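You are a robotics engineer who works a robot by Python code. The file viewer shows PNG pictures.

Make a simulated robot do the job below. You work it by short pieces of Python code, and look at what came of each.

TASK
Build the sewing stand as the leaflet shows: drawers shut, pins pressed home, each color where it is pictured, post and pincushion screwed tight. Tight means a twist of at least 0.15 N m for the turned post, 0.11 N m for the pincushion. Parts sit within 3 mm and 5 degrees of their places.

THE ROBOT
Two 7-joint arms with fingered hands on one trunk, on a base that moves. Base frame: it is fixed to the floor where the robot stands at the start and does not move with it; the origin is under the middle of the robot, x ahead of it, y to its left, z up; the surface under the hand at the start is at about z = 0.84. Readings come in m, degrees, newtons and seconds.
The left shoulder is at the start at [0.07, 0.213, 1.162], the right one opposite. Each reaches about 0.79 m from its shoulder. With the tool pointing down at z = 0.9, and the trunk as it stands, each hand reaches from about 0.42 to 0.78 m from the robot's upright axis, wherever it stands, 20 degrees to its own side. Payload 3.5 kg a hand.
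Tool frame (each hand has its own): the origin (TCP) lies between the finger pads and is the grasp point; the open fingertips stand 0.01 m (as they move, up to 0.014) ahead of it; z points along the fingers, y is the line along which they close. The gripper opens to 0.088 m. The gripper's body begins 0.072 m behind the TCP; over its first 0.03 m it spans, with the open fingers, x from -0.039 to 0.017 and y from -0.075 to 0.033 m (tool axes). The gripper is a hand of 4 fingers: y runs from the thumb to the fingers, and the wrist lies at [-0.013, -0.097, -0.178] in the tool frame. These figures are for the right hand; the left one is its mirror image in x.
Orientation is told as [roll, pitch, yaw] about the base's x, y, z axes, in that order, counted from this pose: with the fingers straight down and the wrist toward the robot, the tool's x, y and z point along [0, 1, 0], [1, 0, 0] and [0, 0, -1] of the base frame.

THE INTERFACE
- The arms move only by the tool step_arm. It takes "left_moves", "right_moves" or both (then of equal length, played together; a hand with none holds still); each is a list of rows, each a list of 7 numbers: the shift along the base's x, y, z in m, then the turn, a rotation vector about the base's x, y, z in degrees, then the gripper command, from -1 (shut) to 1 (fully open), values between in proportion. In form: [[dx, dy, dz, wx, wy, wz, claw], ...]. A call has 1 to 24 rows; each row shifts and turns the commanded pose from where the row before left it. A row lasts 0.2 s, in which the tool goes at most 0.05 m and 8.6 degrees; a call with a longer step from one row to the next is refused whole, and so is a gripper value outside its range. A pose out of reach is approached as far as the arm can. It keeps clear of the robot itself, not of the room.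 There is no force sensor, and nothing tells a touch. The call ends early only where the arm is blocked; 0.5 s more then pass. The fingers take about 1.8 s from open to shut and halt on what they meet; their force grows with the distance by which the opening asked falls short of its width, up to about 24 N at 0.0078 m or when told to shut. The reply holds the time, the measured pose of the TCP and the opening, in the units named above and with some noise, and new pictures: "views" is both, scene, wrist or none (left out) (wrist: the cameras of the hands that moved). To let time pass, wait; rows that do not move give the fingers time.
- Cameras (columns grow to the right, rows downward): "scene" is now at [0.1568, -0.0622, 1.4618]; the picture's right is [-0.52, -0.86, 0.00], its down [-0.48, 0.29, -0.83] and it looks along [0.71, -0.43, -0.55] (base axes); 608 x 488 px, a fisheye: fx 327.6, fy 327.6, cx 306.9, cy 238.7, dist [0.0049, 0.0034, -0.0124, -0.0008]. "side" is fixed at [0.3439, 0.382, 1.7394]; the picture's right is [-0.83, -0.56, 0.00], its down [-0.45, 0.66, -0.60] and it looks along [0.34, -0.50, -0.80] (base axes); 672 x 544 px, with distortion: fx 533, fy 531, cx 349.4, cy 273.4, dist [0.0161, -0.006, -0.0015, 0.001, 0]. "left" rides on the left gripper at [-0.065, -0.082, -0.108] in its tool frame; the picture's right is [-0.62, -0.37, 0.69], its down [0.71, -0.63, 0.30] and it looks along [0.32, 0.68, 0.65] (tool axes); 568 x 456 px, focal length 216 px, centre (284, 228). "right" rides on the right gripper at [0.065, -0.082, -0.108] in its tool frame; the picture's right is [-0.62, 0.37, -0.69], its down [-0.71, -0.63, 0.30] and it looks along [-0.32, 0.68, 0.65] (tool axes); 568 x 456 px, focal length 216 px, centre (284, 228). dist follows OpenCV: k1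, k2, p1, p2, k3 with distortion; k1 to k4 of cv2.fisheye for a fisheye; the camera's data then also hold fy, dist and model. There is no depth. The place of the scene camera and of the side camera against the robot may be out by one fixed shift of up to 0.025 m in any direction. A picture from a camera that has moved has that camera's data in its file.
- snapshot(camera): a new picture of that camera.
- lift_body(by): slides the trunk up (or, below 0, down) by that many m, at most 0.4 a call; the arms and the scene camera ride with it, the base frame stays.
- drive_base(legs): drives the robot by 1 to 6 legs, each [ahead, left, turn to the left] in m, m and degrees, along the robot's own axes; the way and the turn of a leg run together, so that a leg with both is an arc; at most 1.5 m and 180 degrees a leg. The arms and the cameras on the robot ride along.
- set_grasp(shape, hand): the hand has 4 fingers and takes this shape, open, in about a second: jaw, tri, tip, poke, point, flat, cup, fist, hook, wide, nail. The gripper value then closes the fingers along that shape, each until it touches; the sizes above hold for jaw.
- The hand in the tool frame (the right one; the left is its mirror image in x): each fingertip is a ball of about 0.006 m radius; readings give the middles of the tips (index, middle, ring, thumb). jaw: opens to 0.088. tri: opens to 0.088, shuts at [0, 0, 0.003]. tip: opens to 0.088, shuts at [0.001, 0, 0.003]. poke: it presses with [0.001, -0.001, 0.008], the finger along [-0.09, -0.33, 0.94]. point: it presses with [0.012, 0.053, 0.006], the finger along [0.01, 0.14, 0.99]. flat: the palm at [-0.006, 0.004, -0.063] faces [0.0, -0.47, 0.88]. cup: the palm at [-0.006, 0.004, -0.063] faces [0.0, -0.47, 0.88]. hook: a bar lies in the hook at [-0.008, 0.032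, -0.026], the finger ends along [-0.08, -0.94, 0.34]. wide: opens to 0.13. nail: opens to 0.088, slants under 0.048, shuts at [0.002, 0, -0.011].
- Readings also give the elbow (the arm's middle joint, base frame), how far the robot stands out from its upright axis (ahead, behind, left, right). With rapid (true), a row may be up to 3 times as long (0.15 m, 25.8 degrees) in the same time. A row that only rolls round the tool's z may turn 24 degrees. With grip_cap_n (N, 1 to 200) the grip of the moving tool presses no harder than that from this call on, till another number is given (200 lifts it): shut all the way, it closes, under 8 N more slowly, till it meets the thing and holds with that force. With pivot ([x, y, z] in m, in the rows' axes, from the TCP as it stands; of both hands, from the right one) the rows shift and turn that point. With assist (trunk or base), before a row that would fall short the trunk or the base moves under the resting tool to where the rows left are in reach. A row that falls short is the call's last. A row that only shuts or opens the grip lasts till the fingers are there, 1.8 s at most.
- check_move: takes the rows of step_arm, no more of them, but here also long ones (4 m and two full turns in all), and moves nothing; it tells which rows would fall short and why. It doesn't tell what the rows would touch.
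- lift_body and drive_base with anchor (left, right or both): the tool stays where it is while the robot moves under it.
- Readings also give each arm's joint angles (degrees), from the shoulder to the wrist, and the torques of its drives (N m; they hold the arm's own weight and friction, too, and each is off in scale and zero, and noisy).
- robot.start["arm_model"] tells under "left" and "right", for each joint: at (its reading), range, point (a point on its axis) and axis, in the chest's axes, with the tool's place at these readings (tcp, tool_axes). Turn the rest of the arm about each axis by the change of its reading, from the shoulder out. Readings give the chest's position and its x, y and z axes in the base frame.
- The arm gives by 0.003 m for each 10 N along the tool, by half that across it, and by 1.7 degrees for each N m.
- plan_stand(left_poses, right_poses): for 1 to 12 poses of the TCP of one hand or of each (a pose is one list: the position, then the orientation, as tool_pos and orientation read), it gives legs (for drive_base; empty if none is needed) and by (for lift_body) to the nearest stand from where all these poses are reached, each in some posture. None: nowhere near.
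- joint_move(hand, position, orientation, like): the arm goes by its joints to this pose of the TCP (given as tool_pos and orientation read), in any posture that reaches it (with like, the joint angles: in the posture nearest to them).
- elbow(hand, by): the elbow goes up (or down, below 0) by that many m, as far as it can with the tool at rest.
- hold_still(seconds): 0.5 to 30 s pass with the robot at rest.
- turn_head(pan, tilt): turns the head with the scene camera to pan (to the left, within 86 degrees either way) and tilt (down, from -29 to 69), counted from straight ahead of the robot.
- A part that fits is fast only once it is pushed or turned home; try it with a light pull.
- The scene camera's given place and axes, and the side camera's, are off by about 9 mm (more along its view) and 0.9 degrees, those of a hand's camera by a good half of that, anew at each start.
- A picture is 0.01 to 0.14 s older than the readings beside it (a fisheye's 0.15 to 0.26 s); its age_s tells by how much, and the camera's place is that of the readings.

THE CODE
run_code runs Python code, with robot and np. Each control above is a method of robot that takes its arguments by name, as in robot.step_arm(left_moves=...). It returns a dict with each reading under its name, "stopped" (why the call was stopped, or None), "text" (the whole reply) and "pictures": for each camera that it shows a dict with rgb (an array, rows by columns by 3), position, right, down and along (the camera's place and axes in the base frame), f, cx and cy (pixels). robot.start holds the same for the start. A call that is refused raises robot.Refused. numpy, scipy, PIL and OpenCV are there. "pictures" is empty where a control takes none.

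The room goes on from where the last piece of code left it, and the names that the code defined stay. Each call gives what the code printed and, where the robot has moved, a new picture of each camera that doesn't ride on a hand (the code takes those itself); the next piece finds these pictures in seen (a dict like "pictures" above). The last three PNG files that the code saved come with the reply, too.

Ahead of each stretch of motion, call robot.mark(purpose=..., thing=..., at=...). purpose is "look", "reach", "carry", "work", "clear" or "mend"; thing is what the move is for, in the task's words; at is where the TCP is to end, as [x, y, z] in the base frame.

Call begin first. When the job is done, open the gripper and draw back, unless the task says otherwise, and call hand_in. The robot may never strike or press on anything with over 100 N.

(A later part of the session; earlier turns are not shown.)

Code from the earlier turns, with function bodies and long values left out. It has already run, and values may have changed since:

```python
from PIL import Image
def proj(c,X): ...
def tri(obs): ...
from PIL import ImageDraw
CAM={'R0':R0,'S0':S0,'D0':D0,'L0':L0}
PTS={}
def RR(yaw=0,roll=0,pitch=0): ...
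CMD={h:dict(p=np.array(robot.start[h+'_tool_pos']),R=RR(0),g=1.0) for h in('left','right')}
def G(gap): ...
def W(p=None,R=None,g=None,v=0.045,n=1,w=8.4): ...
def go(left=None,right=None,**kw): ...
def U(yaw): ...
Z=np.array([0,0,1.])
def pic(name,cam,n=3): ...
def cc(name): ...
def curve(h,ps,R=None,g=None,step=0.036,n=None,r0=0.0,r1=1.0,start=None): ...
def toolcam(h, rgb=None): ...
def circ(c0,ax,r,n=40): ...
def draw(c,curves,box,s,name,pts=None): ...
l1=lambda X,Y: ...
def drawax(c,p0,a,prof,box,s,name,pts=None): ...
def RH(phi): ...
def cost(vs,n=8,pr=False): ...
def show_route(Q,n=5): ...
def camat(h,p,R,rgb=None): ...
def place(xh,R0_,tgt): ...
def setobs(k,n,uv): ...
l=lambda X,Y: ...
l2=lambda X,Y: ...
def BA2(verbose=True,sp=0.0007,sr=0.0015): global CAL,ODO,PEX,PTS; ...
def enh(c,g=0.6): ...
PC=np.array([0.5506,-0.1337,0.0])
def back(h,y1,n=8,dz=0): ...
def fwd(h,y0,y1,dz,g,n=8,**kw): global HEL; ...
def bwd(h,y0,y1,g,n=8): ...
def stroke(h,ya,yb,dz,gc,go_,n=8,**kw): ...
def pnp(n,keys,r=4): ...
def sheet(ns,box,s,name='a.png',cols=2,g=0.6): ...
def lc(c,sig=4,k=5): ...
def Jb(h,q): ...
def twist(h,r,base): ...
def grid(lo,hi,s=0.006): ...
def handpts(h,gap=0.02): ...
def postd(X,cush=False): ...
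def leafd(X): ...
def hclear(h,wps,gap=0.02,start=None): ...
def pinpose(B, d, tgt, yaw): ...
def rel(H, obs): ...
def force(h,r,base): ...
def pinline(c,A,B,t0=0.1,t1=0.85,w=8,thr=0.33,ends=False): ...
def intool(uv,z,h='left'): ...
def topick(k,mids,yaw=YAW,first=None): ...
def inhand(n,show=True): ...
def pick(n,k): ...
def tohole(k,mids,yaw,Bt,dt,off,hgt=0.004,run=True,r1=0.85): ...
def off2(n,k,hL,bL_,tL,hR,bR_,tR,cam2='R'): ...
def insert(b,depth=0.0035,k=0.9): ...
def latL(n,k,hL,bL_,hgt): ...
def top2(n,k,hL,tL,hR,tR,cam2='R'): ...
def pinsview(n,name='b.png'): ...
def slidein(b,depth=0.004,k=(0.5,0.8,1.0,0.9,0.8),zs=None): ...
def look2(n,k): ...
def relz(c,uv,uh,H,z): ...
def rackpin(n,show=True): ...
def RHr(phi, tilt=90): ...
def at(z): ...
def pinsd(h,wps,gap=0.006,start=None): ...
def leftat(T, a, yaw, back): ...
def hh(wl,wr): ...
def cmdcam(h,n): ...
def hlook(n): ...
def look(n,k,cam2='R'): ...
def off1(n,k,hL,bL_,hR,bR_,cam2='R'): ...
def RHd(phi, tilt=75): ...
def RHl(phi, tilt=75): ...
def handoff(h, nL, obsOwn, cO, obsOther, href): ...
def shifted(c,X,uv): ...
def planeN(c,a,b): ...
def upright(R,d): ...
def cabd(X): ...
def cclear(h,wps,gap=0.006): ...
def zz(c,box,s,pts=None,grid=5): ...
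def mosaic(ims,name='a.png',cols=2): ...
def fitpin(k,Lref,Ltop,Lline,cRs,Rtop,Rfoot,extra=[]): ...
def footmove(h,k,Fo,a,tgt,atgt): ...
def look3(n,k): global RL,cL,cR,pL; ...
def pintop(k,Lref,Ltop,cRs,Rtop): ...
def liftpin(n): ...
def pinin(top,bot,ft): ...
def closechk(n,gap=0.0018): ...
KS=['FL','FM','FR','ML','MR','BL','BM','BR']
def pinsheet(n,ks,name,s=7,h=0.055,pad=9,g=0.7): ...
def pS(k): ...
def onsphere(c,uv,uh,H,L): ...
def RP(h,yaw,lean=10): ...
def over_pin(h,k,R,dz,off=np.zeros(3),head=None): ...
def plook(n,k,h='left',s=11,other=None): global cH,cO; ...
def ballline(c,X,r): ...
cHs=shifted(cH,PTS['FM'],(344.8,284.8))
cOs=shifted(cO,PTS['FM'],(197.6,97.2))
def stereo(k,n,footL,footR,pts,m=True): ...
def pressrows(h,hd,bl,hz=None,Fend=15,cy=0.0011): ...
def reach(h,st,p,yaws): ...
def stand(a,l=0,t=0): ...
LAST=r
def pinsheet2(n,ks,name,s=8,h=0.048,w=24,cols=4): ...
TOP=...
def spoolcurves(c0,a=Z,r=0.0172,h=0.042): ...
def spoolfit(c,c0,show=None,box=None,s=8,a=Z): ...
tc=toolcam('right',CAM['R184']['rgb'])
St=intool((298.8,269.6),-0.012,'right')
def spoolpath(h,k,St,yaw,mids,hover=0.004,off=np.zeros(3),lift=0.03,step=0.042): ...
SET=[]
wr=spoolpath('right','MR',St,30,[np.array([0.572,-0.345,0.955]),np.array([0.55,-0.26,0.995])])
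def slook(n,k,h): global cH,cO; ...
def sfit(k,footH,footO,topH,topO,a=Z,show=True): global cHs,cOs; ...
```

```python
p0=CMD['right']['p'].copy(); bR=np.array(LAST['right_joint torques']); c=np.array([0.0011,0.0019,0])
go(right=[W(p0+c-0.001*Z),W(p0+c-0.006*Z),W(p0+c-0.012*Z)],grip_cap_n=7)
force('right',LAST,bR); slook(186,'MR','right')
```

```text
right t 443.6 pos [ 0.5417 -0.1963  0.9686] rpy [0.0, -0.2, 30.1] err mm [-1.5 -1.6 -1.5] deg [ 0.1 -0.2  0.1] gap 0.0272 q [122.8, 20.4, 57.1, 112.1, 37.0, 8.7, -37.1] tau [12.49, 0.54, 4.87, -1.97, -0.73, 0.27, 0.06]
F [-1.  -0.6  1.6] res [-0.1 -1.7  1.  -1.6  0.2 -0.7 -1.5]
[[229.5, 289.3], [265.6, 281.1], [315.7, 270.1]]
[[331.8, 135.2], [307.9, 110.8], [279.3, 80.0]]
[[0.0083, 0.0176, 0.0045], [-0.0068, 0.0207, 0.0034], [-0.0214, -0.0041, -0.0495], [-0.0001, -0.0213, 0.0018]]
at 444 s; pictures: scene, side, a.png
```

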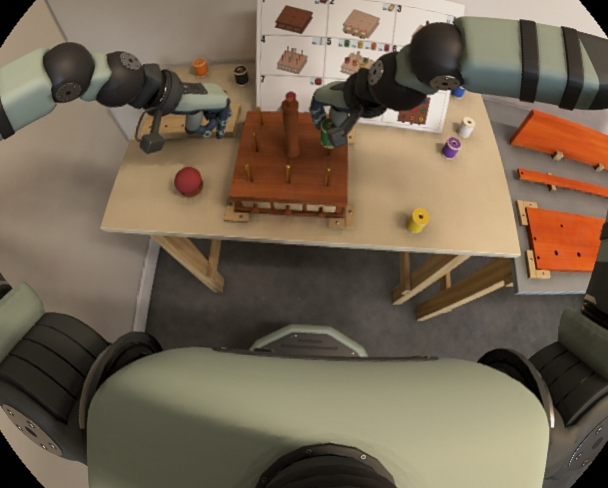

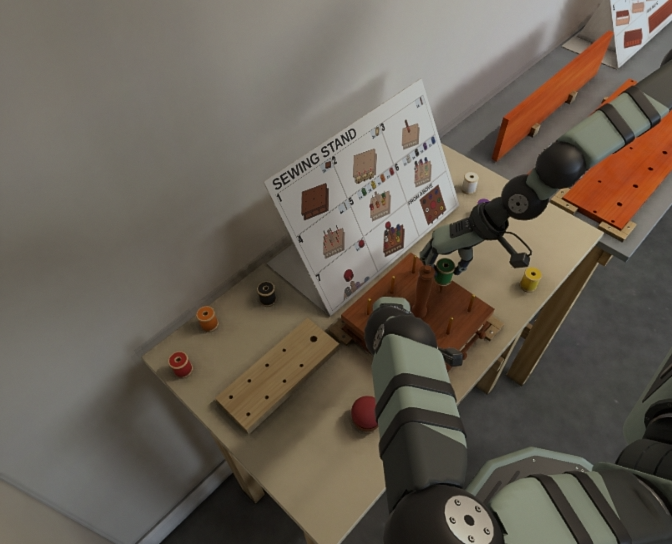

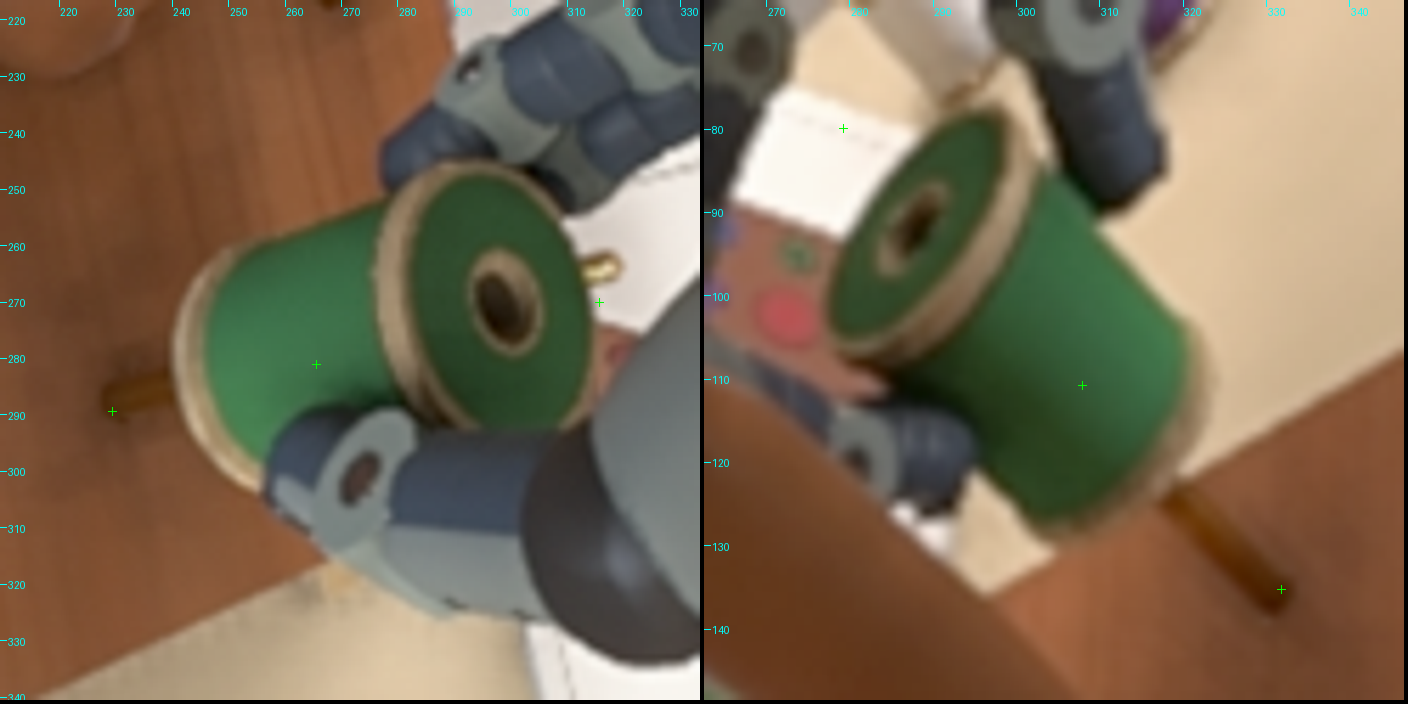

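```python
p0=CMD['right']['p'].copy(); c=-0.4*TOP['MR']*[1,1,0]
go(right=[W(p0+0.4*c-0.012*Z),W(p0+0.8*c-0.026*Z),W(p0+c-0.036*Z),W(p0+c-0.0395*Z)],grip_cap_n=7)
force('right',LAST,bR)
def slook2(n,k,h):
    global cH,cO
    o='right' if h=='left' else 'left'; a,b=h[0].upper()+str(n),o[0].upper()+str(n)
    pic(a,h,3); pic(b,o,3); cH=cc(a); cO=cc(b); ims=[]
    for c,w in ((cH,56),(cO,38)):
        X=PTS[k]+0.042*Z; m=proj(c,X-0.02*Z)[0].astype(int); x0,y0=max(0,m[0]-w),max(0,m[1]-w); box=(x0,y0,x0+2*w,y0+2*w); s=600/(2*w); im=zz(enh(c,.75),box,s,None,grid=10); D=ImageDraw.Draw(im)
        for C in [circ(X,Z,0.0148),circ(PTS[k]+0.001*Z,Z,0.0165)]: D.line([((u-box[0]+.5)*s,(v-box[1]+.5)*s) for u,v in proj(c,C)],fill=(0,255,255))
        ims.append(im)
    mosaic(ims,'a.png')
slook2(187,'MR','right')
```

```text
right t 445.6 pos [ 0.5418 -0.1955  0.9288] rpy [0.1, -0.1, 30.1] err mm [-1.  -0.8 -1.8] deg [ 0.1 -0.   0.1] gap 0.0253 q [117.4, 19.9, 55.0, 111.3, 34.1, 13.7, -39.8] tau [11.97, 0.63, 4.64, -2.04, -0.27, 0.29, -0.01]
F [-1.2 -2.1  1.2] res [ 0.6 -1.2 -0.2 -1.4 -0.1 -0.8 -1. ]
at 446 s; pictures: scene, side, a.png
```

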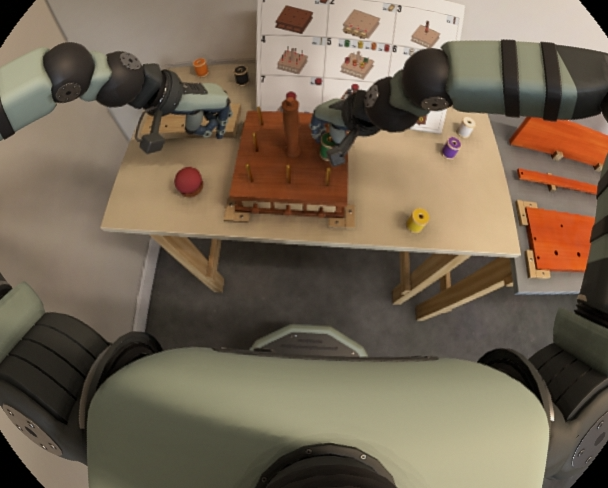

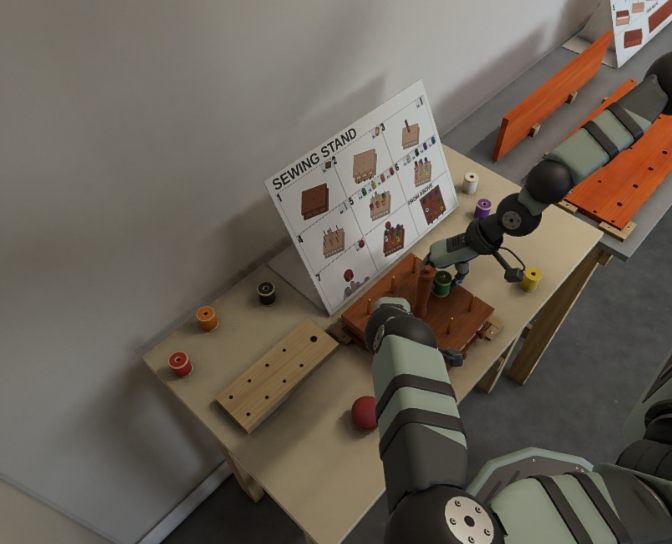

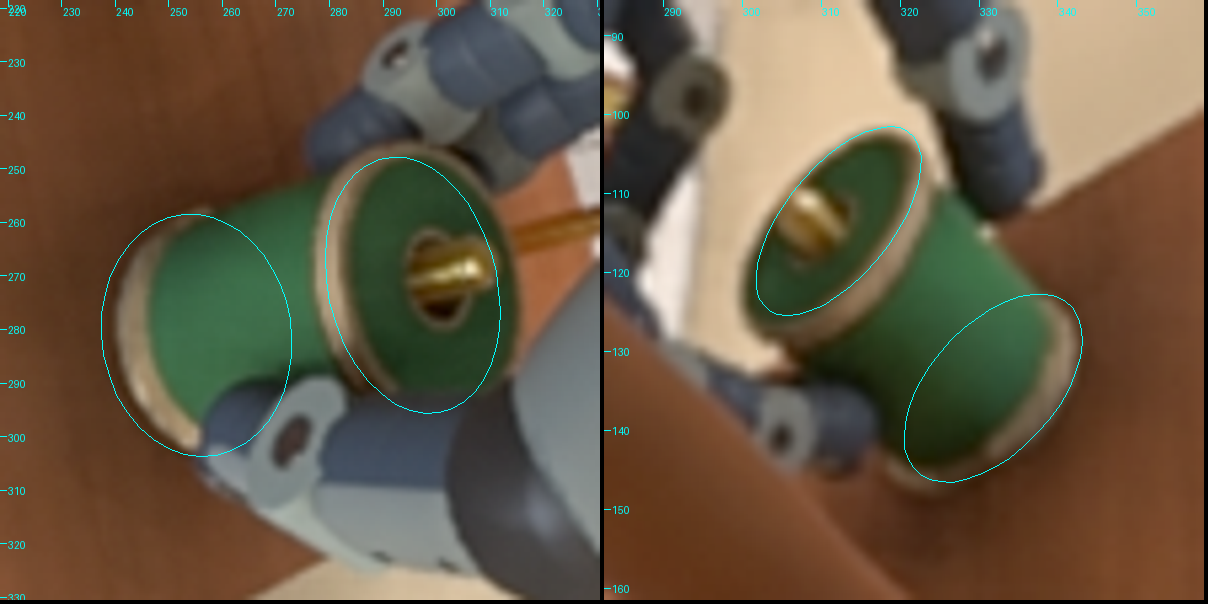

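```python
SET.append('MR')
def tospool(h,name,yaw,mids,rel=True,lift=0.034,r1=0.8,off=np.zeros(3),run=True,z=0.871):
    R=RR(yaw); pg=PTS[name]*[1,1,0]+z*Z+off; p0=CMD[h]['p'].copy()
    first=[W(g=G(0.046)),W(p0+0.014*Z),W(p0+lift*Z)] if rel else []
    st=dict(p=first[-1]['p'],R=CMD[h]['R'],g=G(0.046)) if rel else None
    wl=curve(h,mids+[pg+0.03*Z],R,g=G(0.052),step=0.042,r1=r1,start=st)+[W(pg+0.012*Z),W(pg+0.003*Z),W(pg)]
    hclear(h,first+wl,0.05); pinsd(h,first+wl,0.05)
    if run:
        if rel: robot.mark(purpose='clear',thing='spool',at=[float(v) for v in p0+lift*Z]); go(**{h:first},quiet=True)
        robot.mark(purpose='reach',thing=name+' spool',at=[float(v) for v in pg]); go(**{h:wl})
    return first+wl
def glook(n,h):
    a=h[0].upper()+str(n); pic(a,h,3); print(LAST[h+'_fingertips']); tc=toolcam(h,CAM[a]['rgb'])
    box=(215,205,345,320) if h=='right' else (225,205,355,320)
    spoolfit(tc,np.array([0,0,-0.011]),'a.png',box,7,-Z)
tospool('right','yellow',62,[np.array([0.515,-0.26,0.968]),np.array([0.44,-0.335,0.94])])
glook(188,'right')
```

```text
post [ 13  15  15  29  51  83 122 157 177 190 190 190 190] leaflet min 124
pins [  0   0   0   0  11  39  70  87 103 115 115 115 115]
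right t 450.5 pos [ 0.4134 -0.3523  0.8696] rpy [-0.3, 0.0, 62.0] err mm [ 0.4 -0.3 -1.4] deg [-0.1 -0.3 -0. ] gap 0.0501 q [119.4, 61.4, 36.6, 126.7, 24.0, -3.6, -102.7] tau [8.24, -4.29, 5.05, 0.45, -1.02, -0.13, 0.06]
[[0.0083, 0.031, 0.004], [-0.0066, 0.0321, 0.0033], [-0.0206, -0.0054, -0.0473], [0.0001, -0.0318, 0.0022]]
at 451 s; pictures: scene, side, a.png
```

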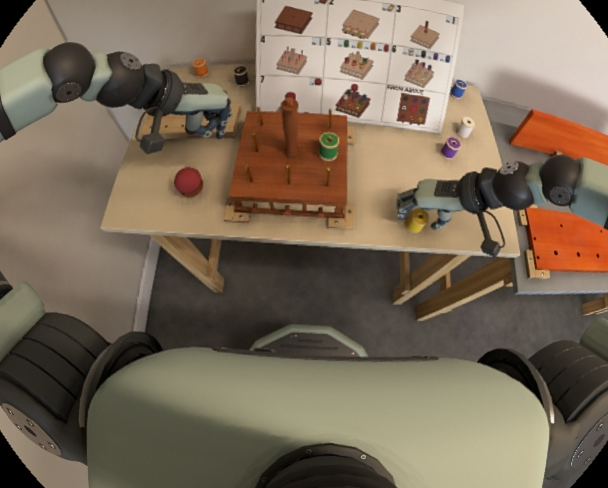

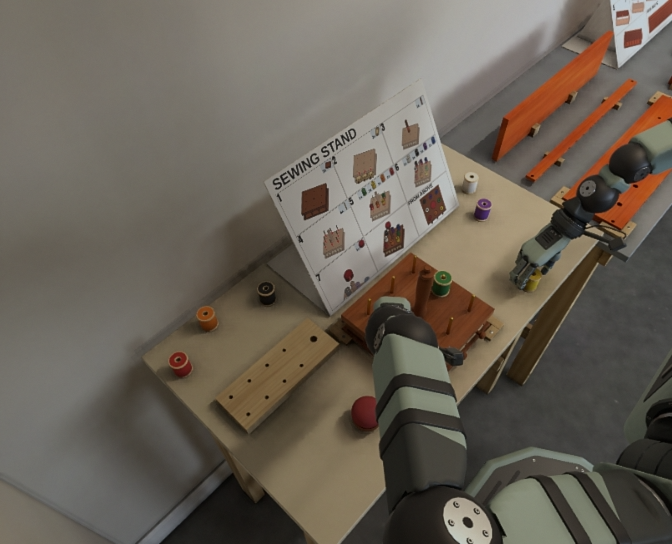

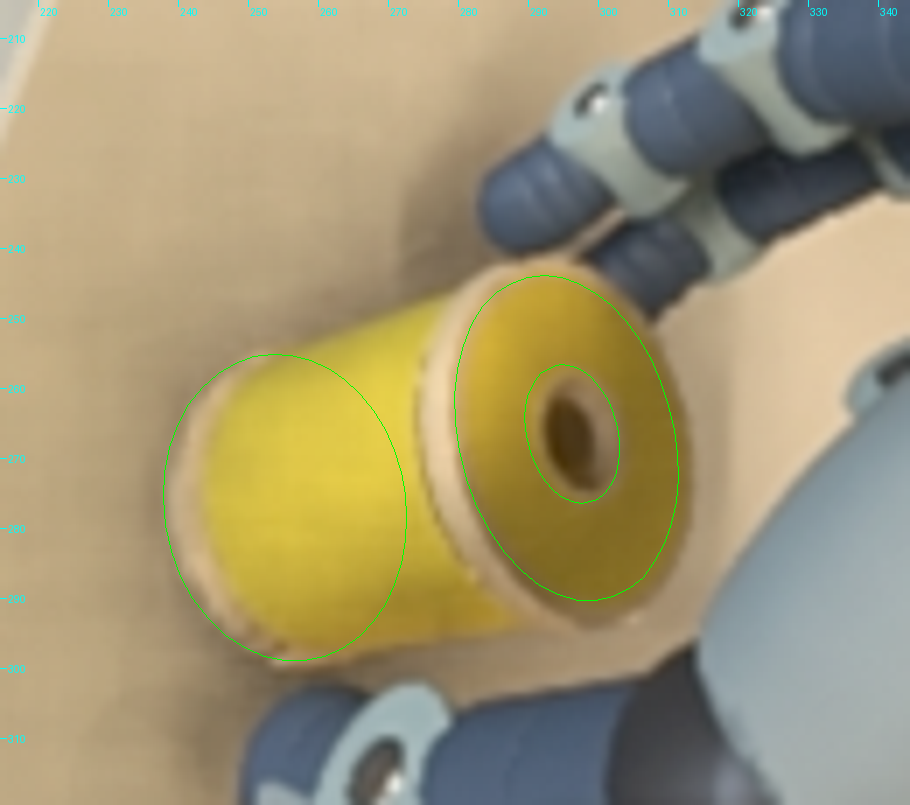

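```python
def carry(h,name,k,yaw,mids,n,St=np.array([-0.0005,-0.001,-0.012]),off=np.zeros(3),lift=0.03):
    robot.mark(purpose='carry',thing=name+' spool',at=[float(v) for v in PTS[k]+0.031*Z])
    go(**{h:[W(g=G(0.027))]},grip_cap_n=7,quiet=True); ft=np.array(LAST[h+'_fingertips']); print(ft[[0,1,3]].tolist())
    w=(ft[0,1]+ft[1,1])/2-ft[3,1]
    if not 0.036<w<0.045: glook(n,h); raise RuntimeError('grip looks wrong %.4f'%w)
    wl=spoolpath(h,k,St,yaw,mids,hover=0.005,off=off,lift=lift); go(**{h:wl},grip_cap_n=7); slook(n,k,h)
carry('right','yellow','FR',45,[np.array([0.425,-0.325,0.955]),np.array([0.46,-0.245,0.995])],189,off=np.array([0.001,0.001,0]))
```

```text
[[0.0071, 0.0204, 0.0028], [-0.0072, 0.0204, 0.0037], [0.0, -0.0212, 0.0027]]
spool clear [99 32 57 81 80 68 58 41 35 31 31]
post [199 199 190 175 149 113  79  52  30  30  30] leaflet min 201
right t 455.3 pos [ 0.4769 -0.1885  0.9792] rpy [0.0, -0.2, 44.9] err mm [-1.7 -1.6 -3.9] deg [ 0.1 -0.1 -0.1] gap 0.0278 q [127.9, 26.0, 55.9, 124.2, 31.0, 6.1, -46.2] tau [11.19, -0.13, 4.97, -2.21, -0.8, 0.18, 0.07]
[[219.6, 286.9], [253.0, 278.1], [297.9, 266.8]]
[[385.4, 107.4], [364.2, 73.8], [338.1, 28.3]]
[[0.0084, 0.0197, 0.0025], [-0.0072, 0.0204, 0.0037], [-0.0213, -0.0054, -0.0509], [0.0, -0.0212, 0.0027]]
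at 455 s; pictures: scene, side, a.png
```

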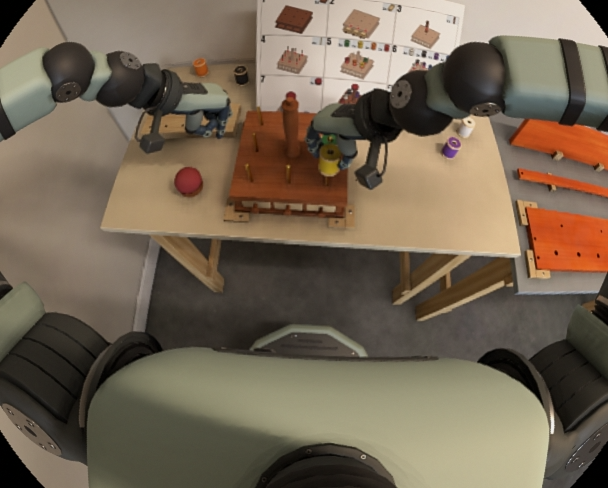

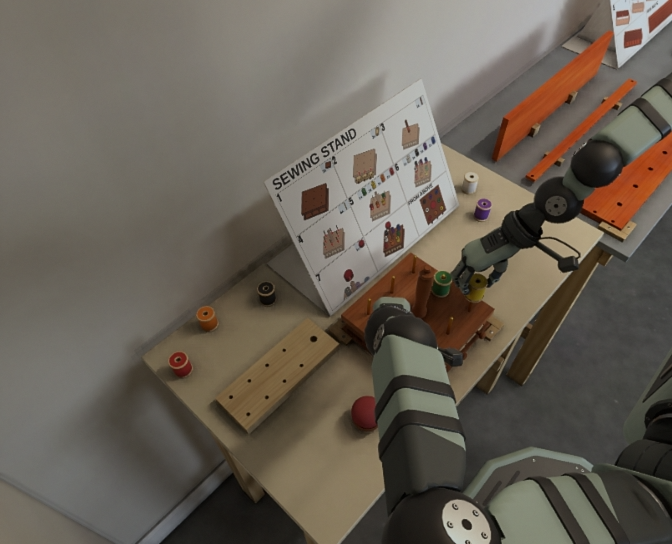

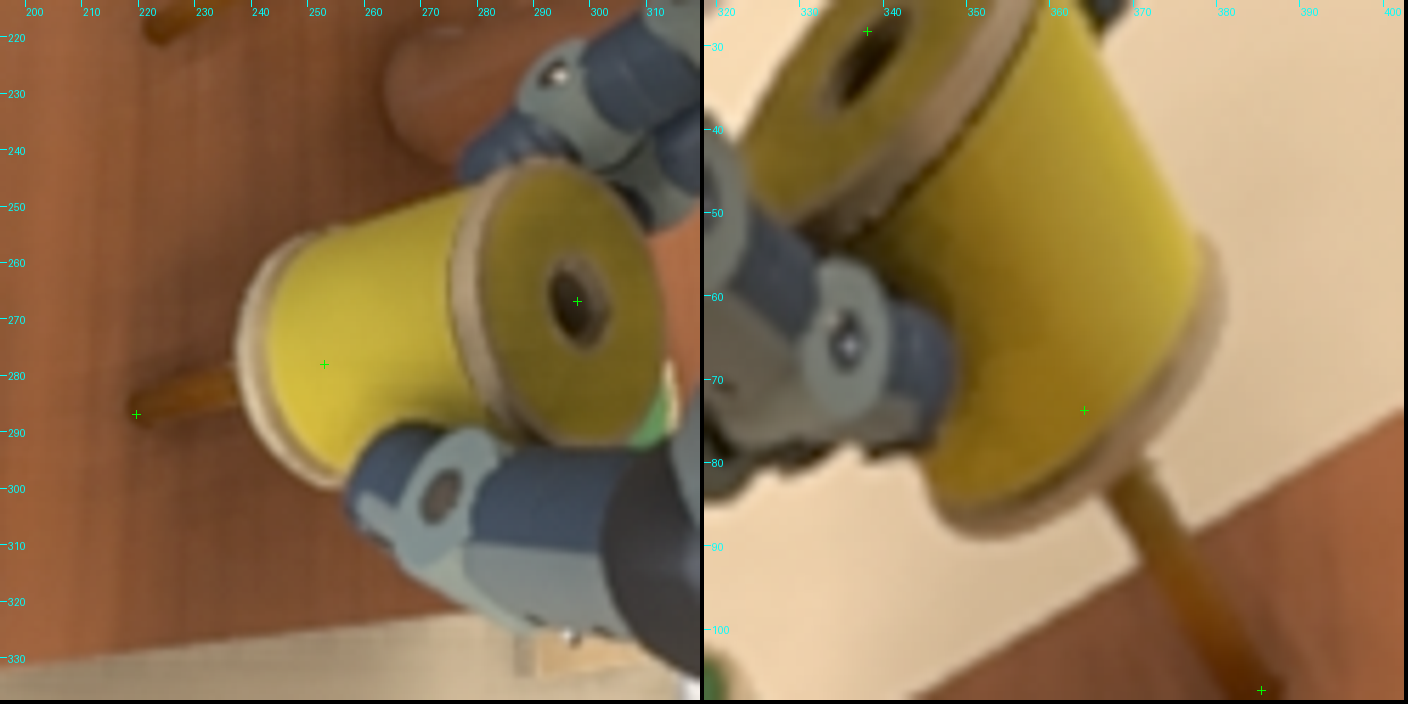

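```python
d=sfit('FR',(220.6,286.4),(384.7,108.4),(298.5,267.3),(338.0,31.8))
```

```text
bottom - pin top [ 0.7 -0.3  2.4] [array([-0.6, -0. ]), array([-0.5, -0.1])]
at 455 s; pictures: a.png
```

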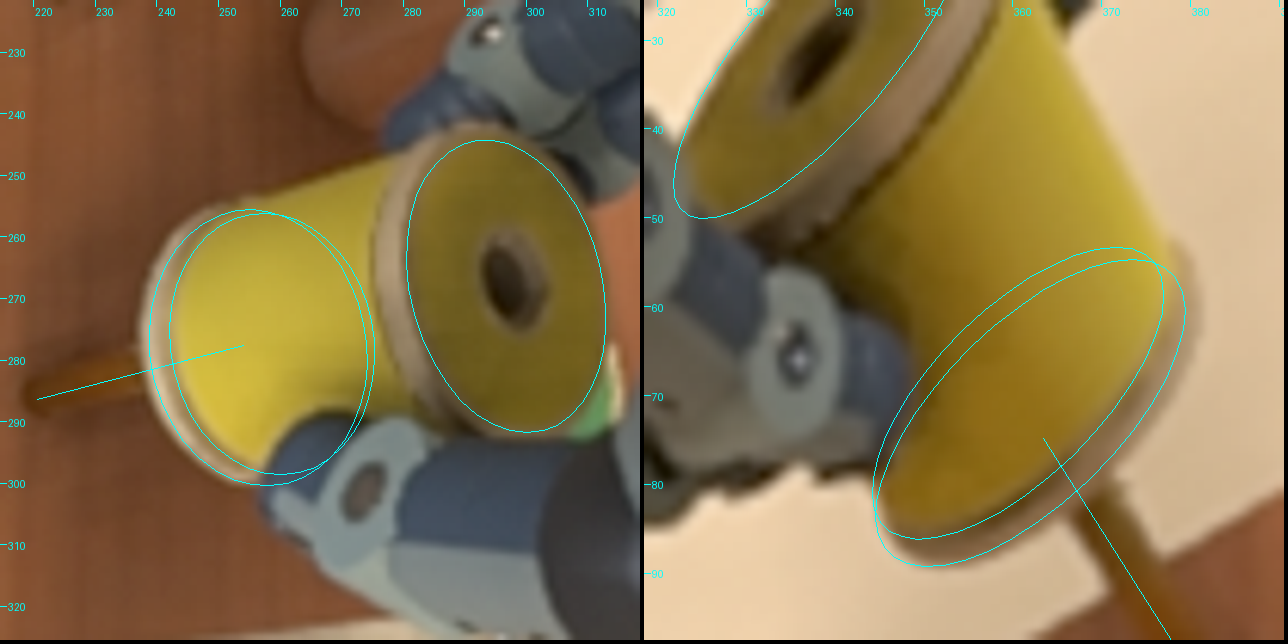

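```python
def slideon(h,k,d,n):
    p0=CMD[h]['p'].copy(); b=np.array(LAST[h+'_joint torques']); c=-np.array(d)*[1,1,0]; e=-0.6*TOP[k]*[1,1,0]; D=d[2]+0.048+0.0005
    go(**{h:[W(p0+c-(d[2]-0.001)*Z),W(p0+c-(d[2]+0.004)*Z),W(p0+c+0.2*e-(d[2]+0.013)*Z),W(p0+c+0.6*e-(d[2]+0.028)*Z),W(p0+c+e-(D-0.007)*Z),W(p0+c+e-D*Z)]},grip_cap_n=7)
    force(h,LAST,b); slook2(n,k,h)
slideon('right','FR',np.array([0.0003,0,0.0024]),190)
```

```text
right t 457.0 pos [ 0.4748 -0.1874  0.9315] rpy [0.0, -0.2, 44.9] err mm [-2.7 -0.2 -0.7] deg [ 0.1 -0.1 -0.1] gap 0.0283 q [120.5, 24.8, 53.2, 123.8, 28.1, 13.6, -50.4] tau [11.07, 0.02, 4.68, -1.08, -0.91, 0.27, 0.0]
F [ 0.   0.3 -0.4] res [-0.1 -0.5  0.7 -2.7  0.8 -1.1  1.9]
at 457 s; pictures: scene, side, a.png
```

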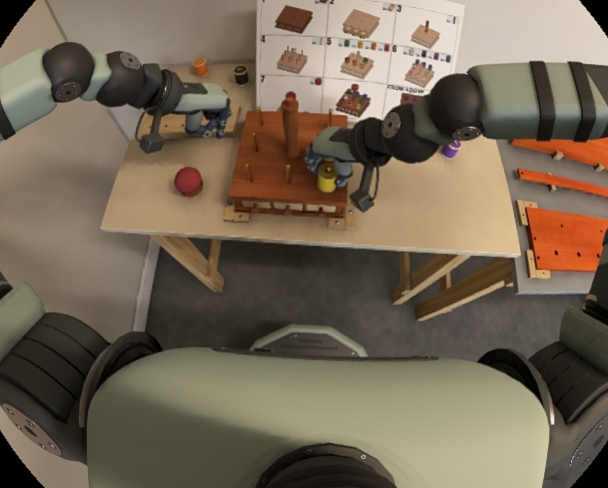

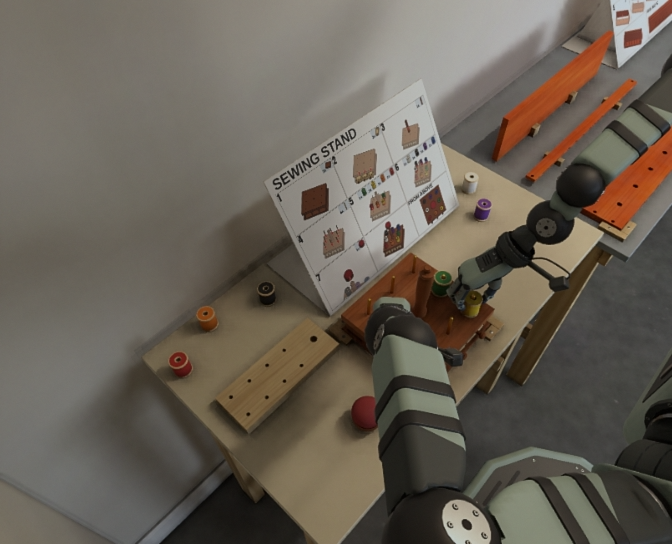

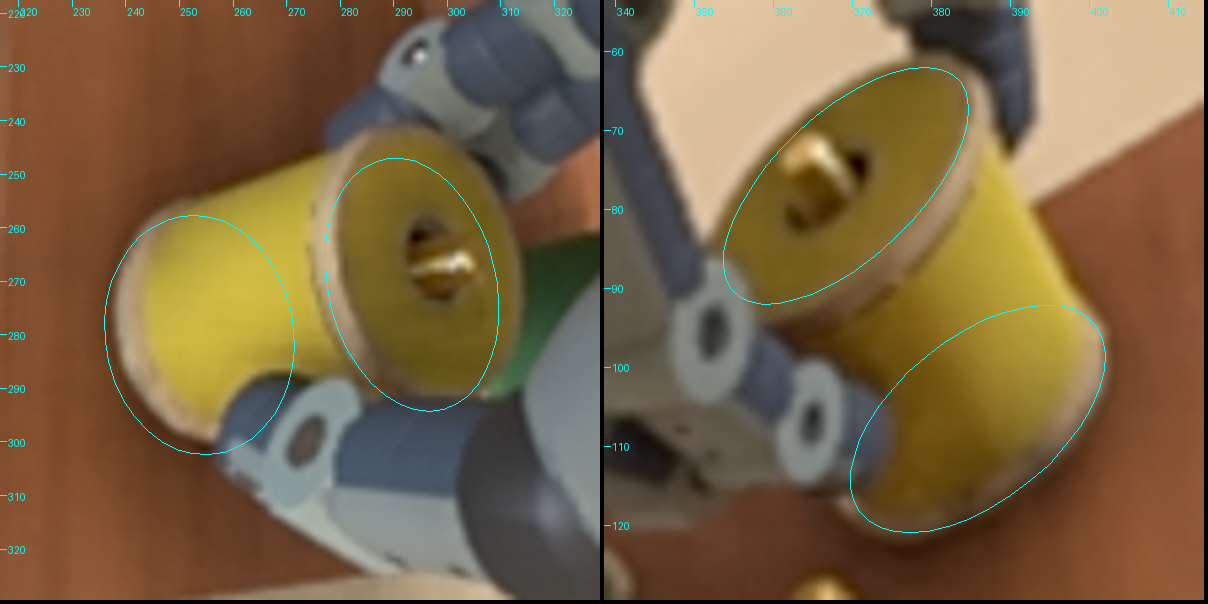

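```python
pic('D191','side',3); pic('S191','scene',3)
Image.fromarray(CAM['D191']['rgb']).resize((1344,1088),Image.LANCZOS).save('a.png')
Image.fromarray(CAM['S191']['rgb']).resize((1216,976),Image.LANCZOS).save('b.png')
```

```text
at 457 s; pictures: a.png, b.png
```

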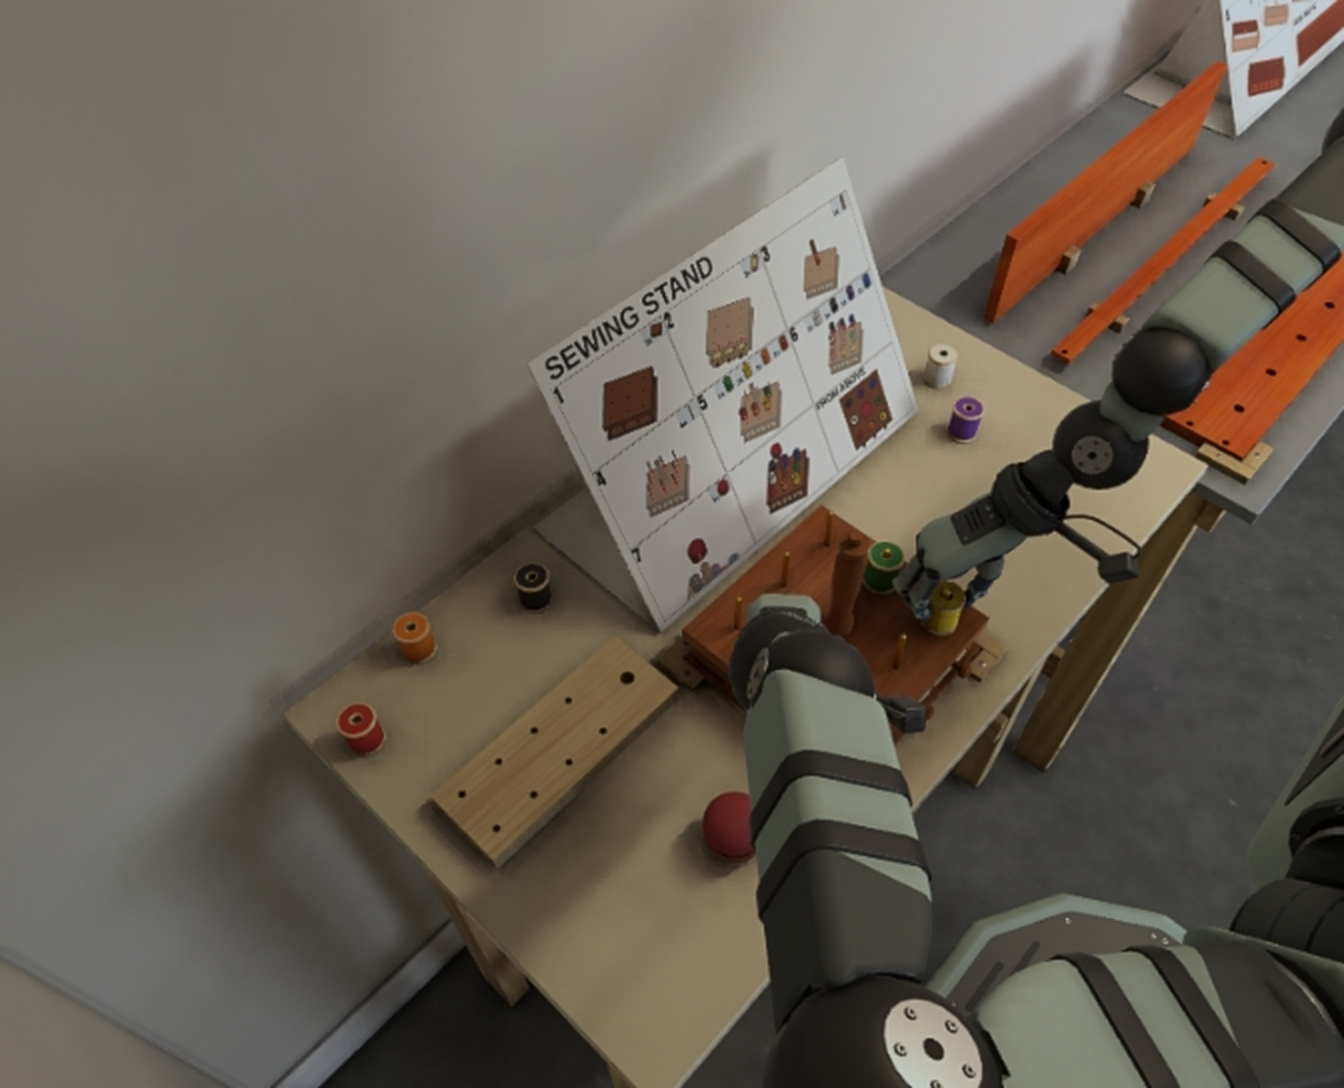

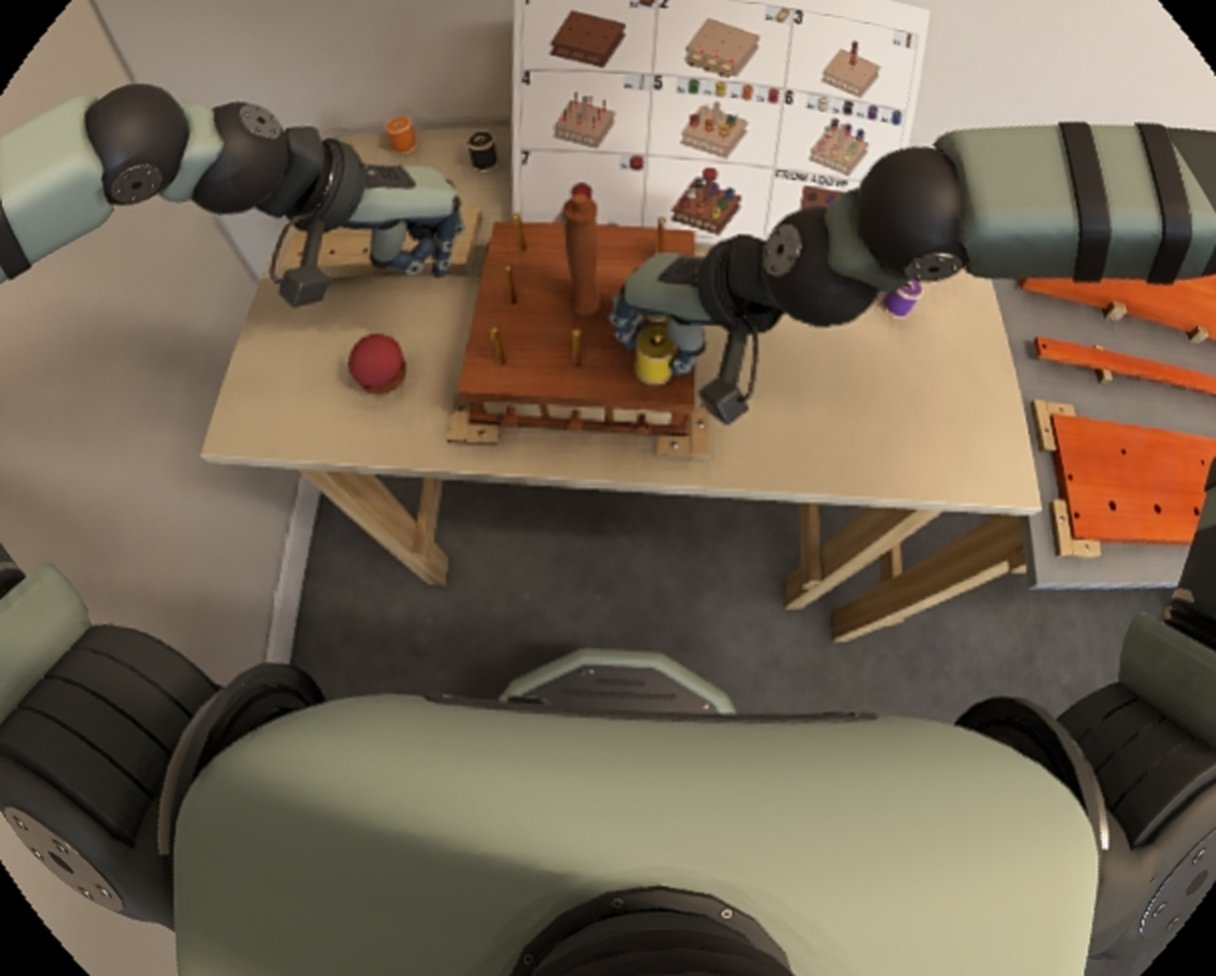

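```python
for a in (0.07,0.08,0.09,0.10,0.11):
    st=stand(a); print('a',a)
    for nm in('orange','red','black'): print('  L',nm,reach('left',st,PTS[nm]*[1,1,0]+0.871*Z,[-45,-30,-15,0,15,30]))
    for nm in('white','purple','blue'): print('  R',nm,reach('right',st,PTS[nm]*[1,1,0]+0.871*Z,[-45,-30,-15,0,15,30,45]))
    for k in('FM','FL','BL','ML'):
        for z in (0.93,0.985): print('  L',k,z,reach('left',st,PTS[k]*[1,1,0]+z*Z,[-130,-120,-110,-100,-90,-75,-60,-45,-30,0]))
    for k in('ML','BM','BR'):
        for z in (0.93,0.985): print('  R',k,z,reach('right',st,PTS[k]*[1,1,0]+z*Z,[-20,-8,0,15,30,45,60,75,90,110]))
```

```text
a 0.07
  L orange -45:- -30:- -15:29 0:33 15:27 30:13
  L red -45:- -30:19 -15:39 0:46 15:46 30:40
  L black -45:51 -30:59 -15:62 0:61 15:56 30:43
  R white -45:93 -30:97 -15:97 0:94 15:89 30:83 45:74
  R purple -45:113 -30:116 -15:117 0:115 15:112 30:106 45:100
  R blue -45:34 -30:44 -15:45 0:41 15:27 30:- 45:-
  L FM 0.93 -130:116 -120:120 -110:124 -100:128 -90:131 -75:137 -60:- -45:- -30:- 0:-
  L FM 0.985 -130:117 -120:121 -110:125 -100:129 -90:132 -75:138 -60:- -45:- -30:- 0:-
  L FL 0.93 -130:118 -120:122 -110:125 -100:129 -90:133 -75:138 -60:- -45:- -30:- 0:-
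  L FL 0.985 -130:119 -120:122 -110:126 -100:130 -90:134 -75:139 -60:- -45:- -30:- 0:-
  L BL 0.93 -130:82 -120:87 -110:92 -100:96 -90:101 -75:107 -60:113 -45:118 -30:120 0:119
  L BL 0.985 -130:83 -120:88 -110:92 -100:97 -90:102 -75:108 -60:114 -45:118 -30:121 0:120
  L ML 0.93 -130:102 -120:105 -110:109 -100:113 -90:118 -75:123 -60:129 -45:133 -30:135 0:135
  L ML 0.985 -130:102 -120:106 -110:110 -100:114 -90:118 -75:124 -60:130 -45:134 -30:137 0:136
  R ML 0.93 -20:- -8:94 0:100 15:105 30:107 45:106 60:104 75:99 90:92 110:82
  R ML 0.985 -20:- -8:97 0:101 15:106 30:108 45:107 60:104 75:100 90:93 110:83
  R BM 0.93 -20:92 -8:98 0:101 15:104 30:104 45:102 60:97 75:91 90:84 110:72
  R BM 0.985 -20:93 -8:99 0:102 15:105 30:105 45:103 60:98 75:92 90:85 110:73
  R BR 0.93 -20:105 -8:109 0:111 15:113 30:112 45:109 60:104 75:97 90:90 110:79
  R BR 0.985 -20:106 -8:110 0:112 15:114 30:113 45:109 60:104 75:98 90:91 110:80
a 0.08
  L orange -45:- -30:24 -15:38 0:42 15:37 30:19
  L red -45:- -30:32 -15:45 0:51 15:52 30:47
  L black -45:56 -30:63 -15:66 0:66 15:60 30:49
  R white -45:96 -30:99 -15:99 0:97 15:92 30:86 45:78
  R purple -45:116 -30:119 -15:119 0:118 15:114 30:109 45:103
  R blue -45:42 -30:50 -15:51 0:47 15:36 30:- 45:-
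  L FM 0.93 -130:118 -120:122 -110:126 -100:130 -90:134 -75:139 -60:- -45:- -30:- 0:-
  L FM 0.985 -130:119 -120:123 -110:127 -100:131 -90:135 -75:- -60:- -45:- -30:- 0:-
  L FL 0.93 -130:121 -120:124 -110:127 -100:131 -90:135 -75:- -60:- -45:- -30:- 0:-
  L FL 0.985 -130:121 -120:125 -110:128 -100:132 -90:136 -75:- -60:- -45:- -30:- 0:-
  L BL 0.93 -130:85 -120:90 -110:94 -100:99 -90:104 -75:110 -60:116 -45:120 -30:123 0:122
  L BL 0.985 -130:86 -120:91 -110:95 -100:100 -90:104 -75:111 -60:116 -45:121 -30:124 0:123
  L ML 0.93 -130:104 -120:108 -110:112 -100:116 -90:120 -75:126 -60:131 -45:135 -30:138 0:137
  L ML 0.985 -130:105 -120:109 -110:113 -100:117 -90:121 -75:127 -60:132 -45:136 -30:139 0:138
  R ML 0.93 -20:- -8:- 0:102 15:107 30:109 45:108 60:106 75:101 90:95 110:85
  R ML 0.985 -20:- -8:99 0:103 15:108 30:110 45:109 60:107 75:102 90:96 110:86
  R BM 0.93 -20:95 -8:100 0:103 15:106 30:106 45:104 60:100 75:94 90:87 110:75
  R BM 0.985 -20:96 -8:101 0:104 15:107 30:107 45:105 60:101 75:95 90:87 110:76
  R BR 0.93 -20:108 -8:112 0:113 15:115 30:114 45:111 60:106 75:100 90:93 110:83
  R BR 0.985 -20:109 -8:113 0:114 15:116 30:115 45:112 60:107 75:101 90:94 110:84
a 0.09
  L orange -45:- -30:35 -15:45 0:48 15:45 30:33
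  L red -45:- -30:40 -15:51 0:56 15:57 30:52
  L black -45:61 -30:67 -15:70 0:70 15:65 30:55
  R white -45:99 -30:102 -15:102 0:99 15:95 30:88 45:81
  R purple -45:118 -30:121 -15:121 0:120 15:116 30:111 45:105
  R blue -45:48 -30:55 -15:56 0:53 15:44 30:25 45:-
  L FM 0.93 -130:121 -120:124 -110:128 -100:132 -90:136 -75:- -60:- -45:- -30:- 0:-
  L FM 0.985 -130:122 -120:125 -110:129 -100:133 -90:137 -75:- -60:- -45:- -30:- 0:-
  L FL 0.93 -130:123 -120:126 -110:130 -100:133 -90:137 -75:- -60:- -45:- -30:- 0:-
  L FL 0.985 -130:124 -120:127 -110:131 -100:134 -90:138 -75:- -60:- -45:- -30:- 0:-
  L BL 0.93 -130:89 -120:93 -110:97 -100:102 -90:106 -75:113 -60:118 -45:122 -30:125 0:124
  L BL 0.985 -130:89 -120:94 -110:98 -100:103 -90:107 -75:113 -60:119 -45:123 -30:126 0:125
  L ML 0.93 -130:107 -120:110 -110:114 -100:118 -90:122 -75:128 -60:133 -45:137 -30:- 0:139
  L ML 0.985 -130:108 -120:111 -110:115 -100:119 -90:123 -75:129 -60:134 -45:138 -30:- 0:-
  R ML 0.93 -20:- -8:- 0:103 15:108 30:111 45:110 60:108 75:103 90:97 110:87
  R ML 0.985 -20:- -8:100 0:105 15:109 30:112 45:111 60:109 75:104 90:98 110:88
  R BM 0.93 -20:97 -8:102 0:105 15:108 30:109 45:107 60:102 75:97 90:90 110:79
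  R BM 0.985 -20:98 -8:103 0:106 15:109 30:109 45:107 60:103 75:97 90:90 110:80
  R BR 0.93 -20:110 -8:114 0:116 15:117 30:116 45:113 60:109 75:103 90:96 110:86
  R BR 0.985 -20:111 -8:115 0:117 15:118 30:117 45:114 60:109 75:103 90:97 110:87
a 0.1
  L orange -45:24 -30:43 -15:51 0:54 15:51 30:41
  L red -45:27 -30:46 -15:56 0:61 15:61 30:57
  L black -45:65 -30:71 -15:74 0:74 15:69 30:60
  R white -45:102 -30:104 -15:104 0:102 15:97 30:91 45:83
  R purple -45:121 -30:123 -15:124 0:122 15:118 30:113 45:107
  R blue -45:54 -30:60 -15:61 0:57 15:49 30:35 45:-
  L FM 0.93 -130:123 -120:127 -110:130 -100:134 -90:138 -75:- -60:- -45:- -30:- 0:-
  L FM 0.985 -130:124 -120:128 -110:131 -100:135 -90:139 -75:- -60:- -45:- -30:- 0:-
  L FL 0.93 -130:125 -120:128 -110:132 -100:135 -90:139 -75:- -60:- -45:- -30:- 0:-
  L FL 0.985 -130:126 -120:129 -110:133 -100:137 -90:- -75:- -60:- -45:- -30:- 0:-
  L BL 0.93 -130:92 -120:96 -110:100 -100:104 -90:109 -75:115 -60:120 -45:125 -30:127 0:127
  L BL 0.985 -130:92 -120:96 -110:101 -100:105 -90:110 -75:116 -60:121 -45:126 -30:128 0:128
  L ML 0.93 -130:109 -120:113 -110:117 -100:121 -90:125 -75:130 -60:135 -45:139 -30:- 0:-
  L ML 0.985 -130:110 -120:114 -110:118 -100:122 -90:125 -75:131 -60:136 -45:- -30:- 0:-
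  R ML 0.93 -20:- -8:- 0:104 15:110 30:112 45:112 60:110 75:105 90:99 110:90
  R ML 0.985 -20:- -8:102 0:106 15:111 30:113 45:113 60:111 75:106 90:100 110:91
  R BM 0.93 -20:99 -8:104 0:107 15:110 30:111 45:109 60:105 75:99 90:92 110:82
  R BM 0.985 -20:100 -8:106 0:108 15:111 30:111 45:110 60:106 75:100 90:93 110:83
  R BR 0.93 -20:112 -8:116 0:118 15:119 30:119 45:116 60:111 75:105 90:98 110:89
  R BR 0.985 -20:113 -8:117 0:119 15:120 30:120 45:117 60:112 75:106 90:99 110:90
a 0.11
  L orange -45:35 -30:49 -15:56 0:58 15:56 30:48
  L red -45:36 -30:51 -15:60 0:65 15:65 30:62
  L black -45:69 -30:75 -15:78 0:77 15:73 30:64
  R white -45:104 -30:107 -15:107 0:104 15:100 30:93 45:86
  R purple -45:123 -30:126 -15:126 0:124 15:120 30:115 45:109
  R blue -45:59 -30:64 -15:65 0:62 15:55 30:42 45:-
  L FM 0.93 -130:125 -120:129 -110:132 -100:136 -90:- -75:- -60:- -45:- -30:- 0:-
  L FM 0.985 -130:126 -120:130 -110:134 -100:137 -90:- -75:- -60:- -45:- -30:- 0:-
  L FL 0.93 -130:127 -120:131 -110:134 -100:138 -90:- -75:- -60:- -45:- -30:- 0:-
  L FL 0.985 -130:128 -120:132 -110:135 -100:139 -90:- -75:- -60:- -45:- -30:- 0:-
  L BL 0.93 -130:94 -120:98 -110:103 -100:107 -90:111 -75:117 -60:123 -45:127 -30:130 0:129
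  L BL 0.985 -130:95 -120:99 -110:103 -100:108 -90:112 -75:118 -60:124 -45:128 -30:131 0:130
  L ML 0.93 -130:112 -120:115 -110:119 -100:123 -90:127 -75:132 -60:137 -45:- -30:- 0:-
  L ML 0.985 -130:113 -120:116 -110:120 -100:124 -90:128 -75:133 -60:139 -45:- -30:- 0:-
  R ML 0.93 -20:- -8:- 0:106 15:112 30:114 45:114 60:112 75:107 90:102 110:92
  R ML 0.985 -20:- -8:- 0:108 15:113 30:115 45:115 60:113 75:108 90:103 110:93
  R BM 0.93 -20:101 -8:106 0:109 15:112 30:113 45:111 60:107 75:102 90:95 110:85
  R BM 0.985 -20:102 -8:108 0:110 15:113 30:114 45:112 60:108 75:102 90:96 110:86
  R BR 0.93 -20:114 -8:118 0:120 15:122 30:121 45:118 60:113 75:108 90:101 110:92
  R BR 0.985 -20:115 -8:119 0:121 15:122 30:122 45:119 60:114 75:108 90:102 110:93
at 457 s; pictures: none, as the robot has not moved
```

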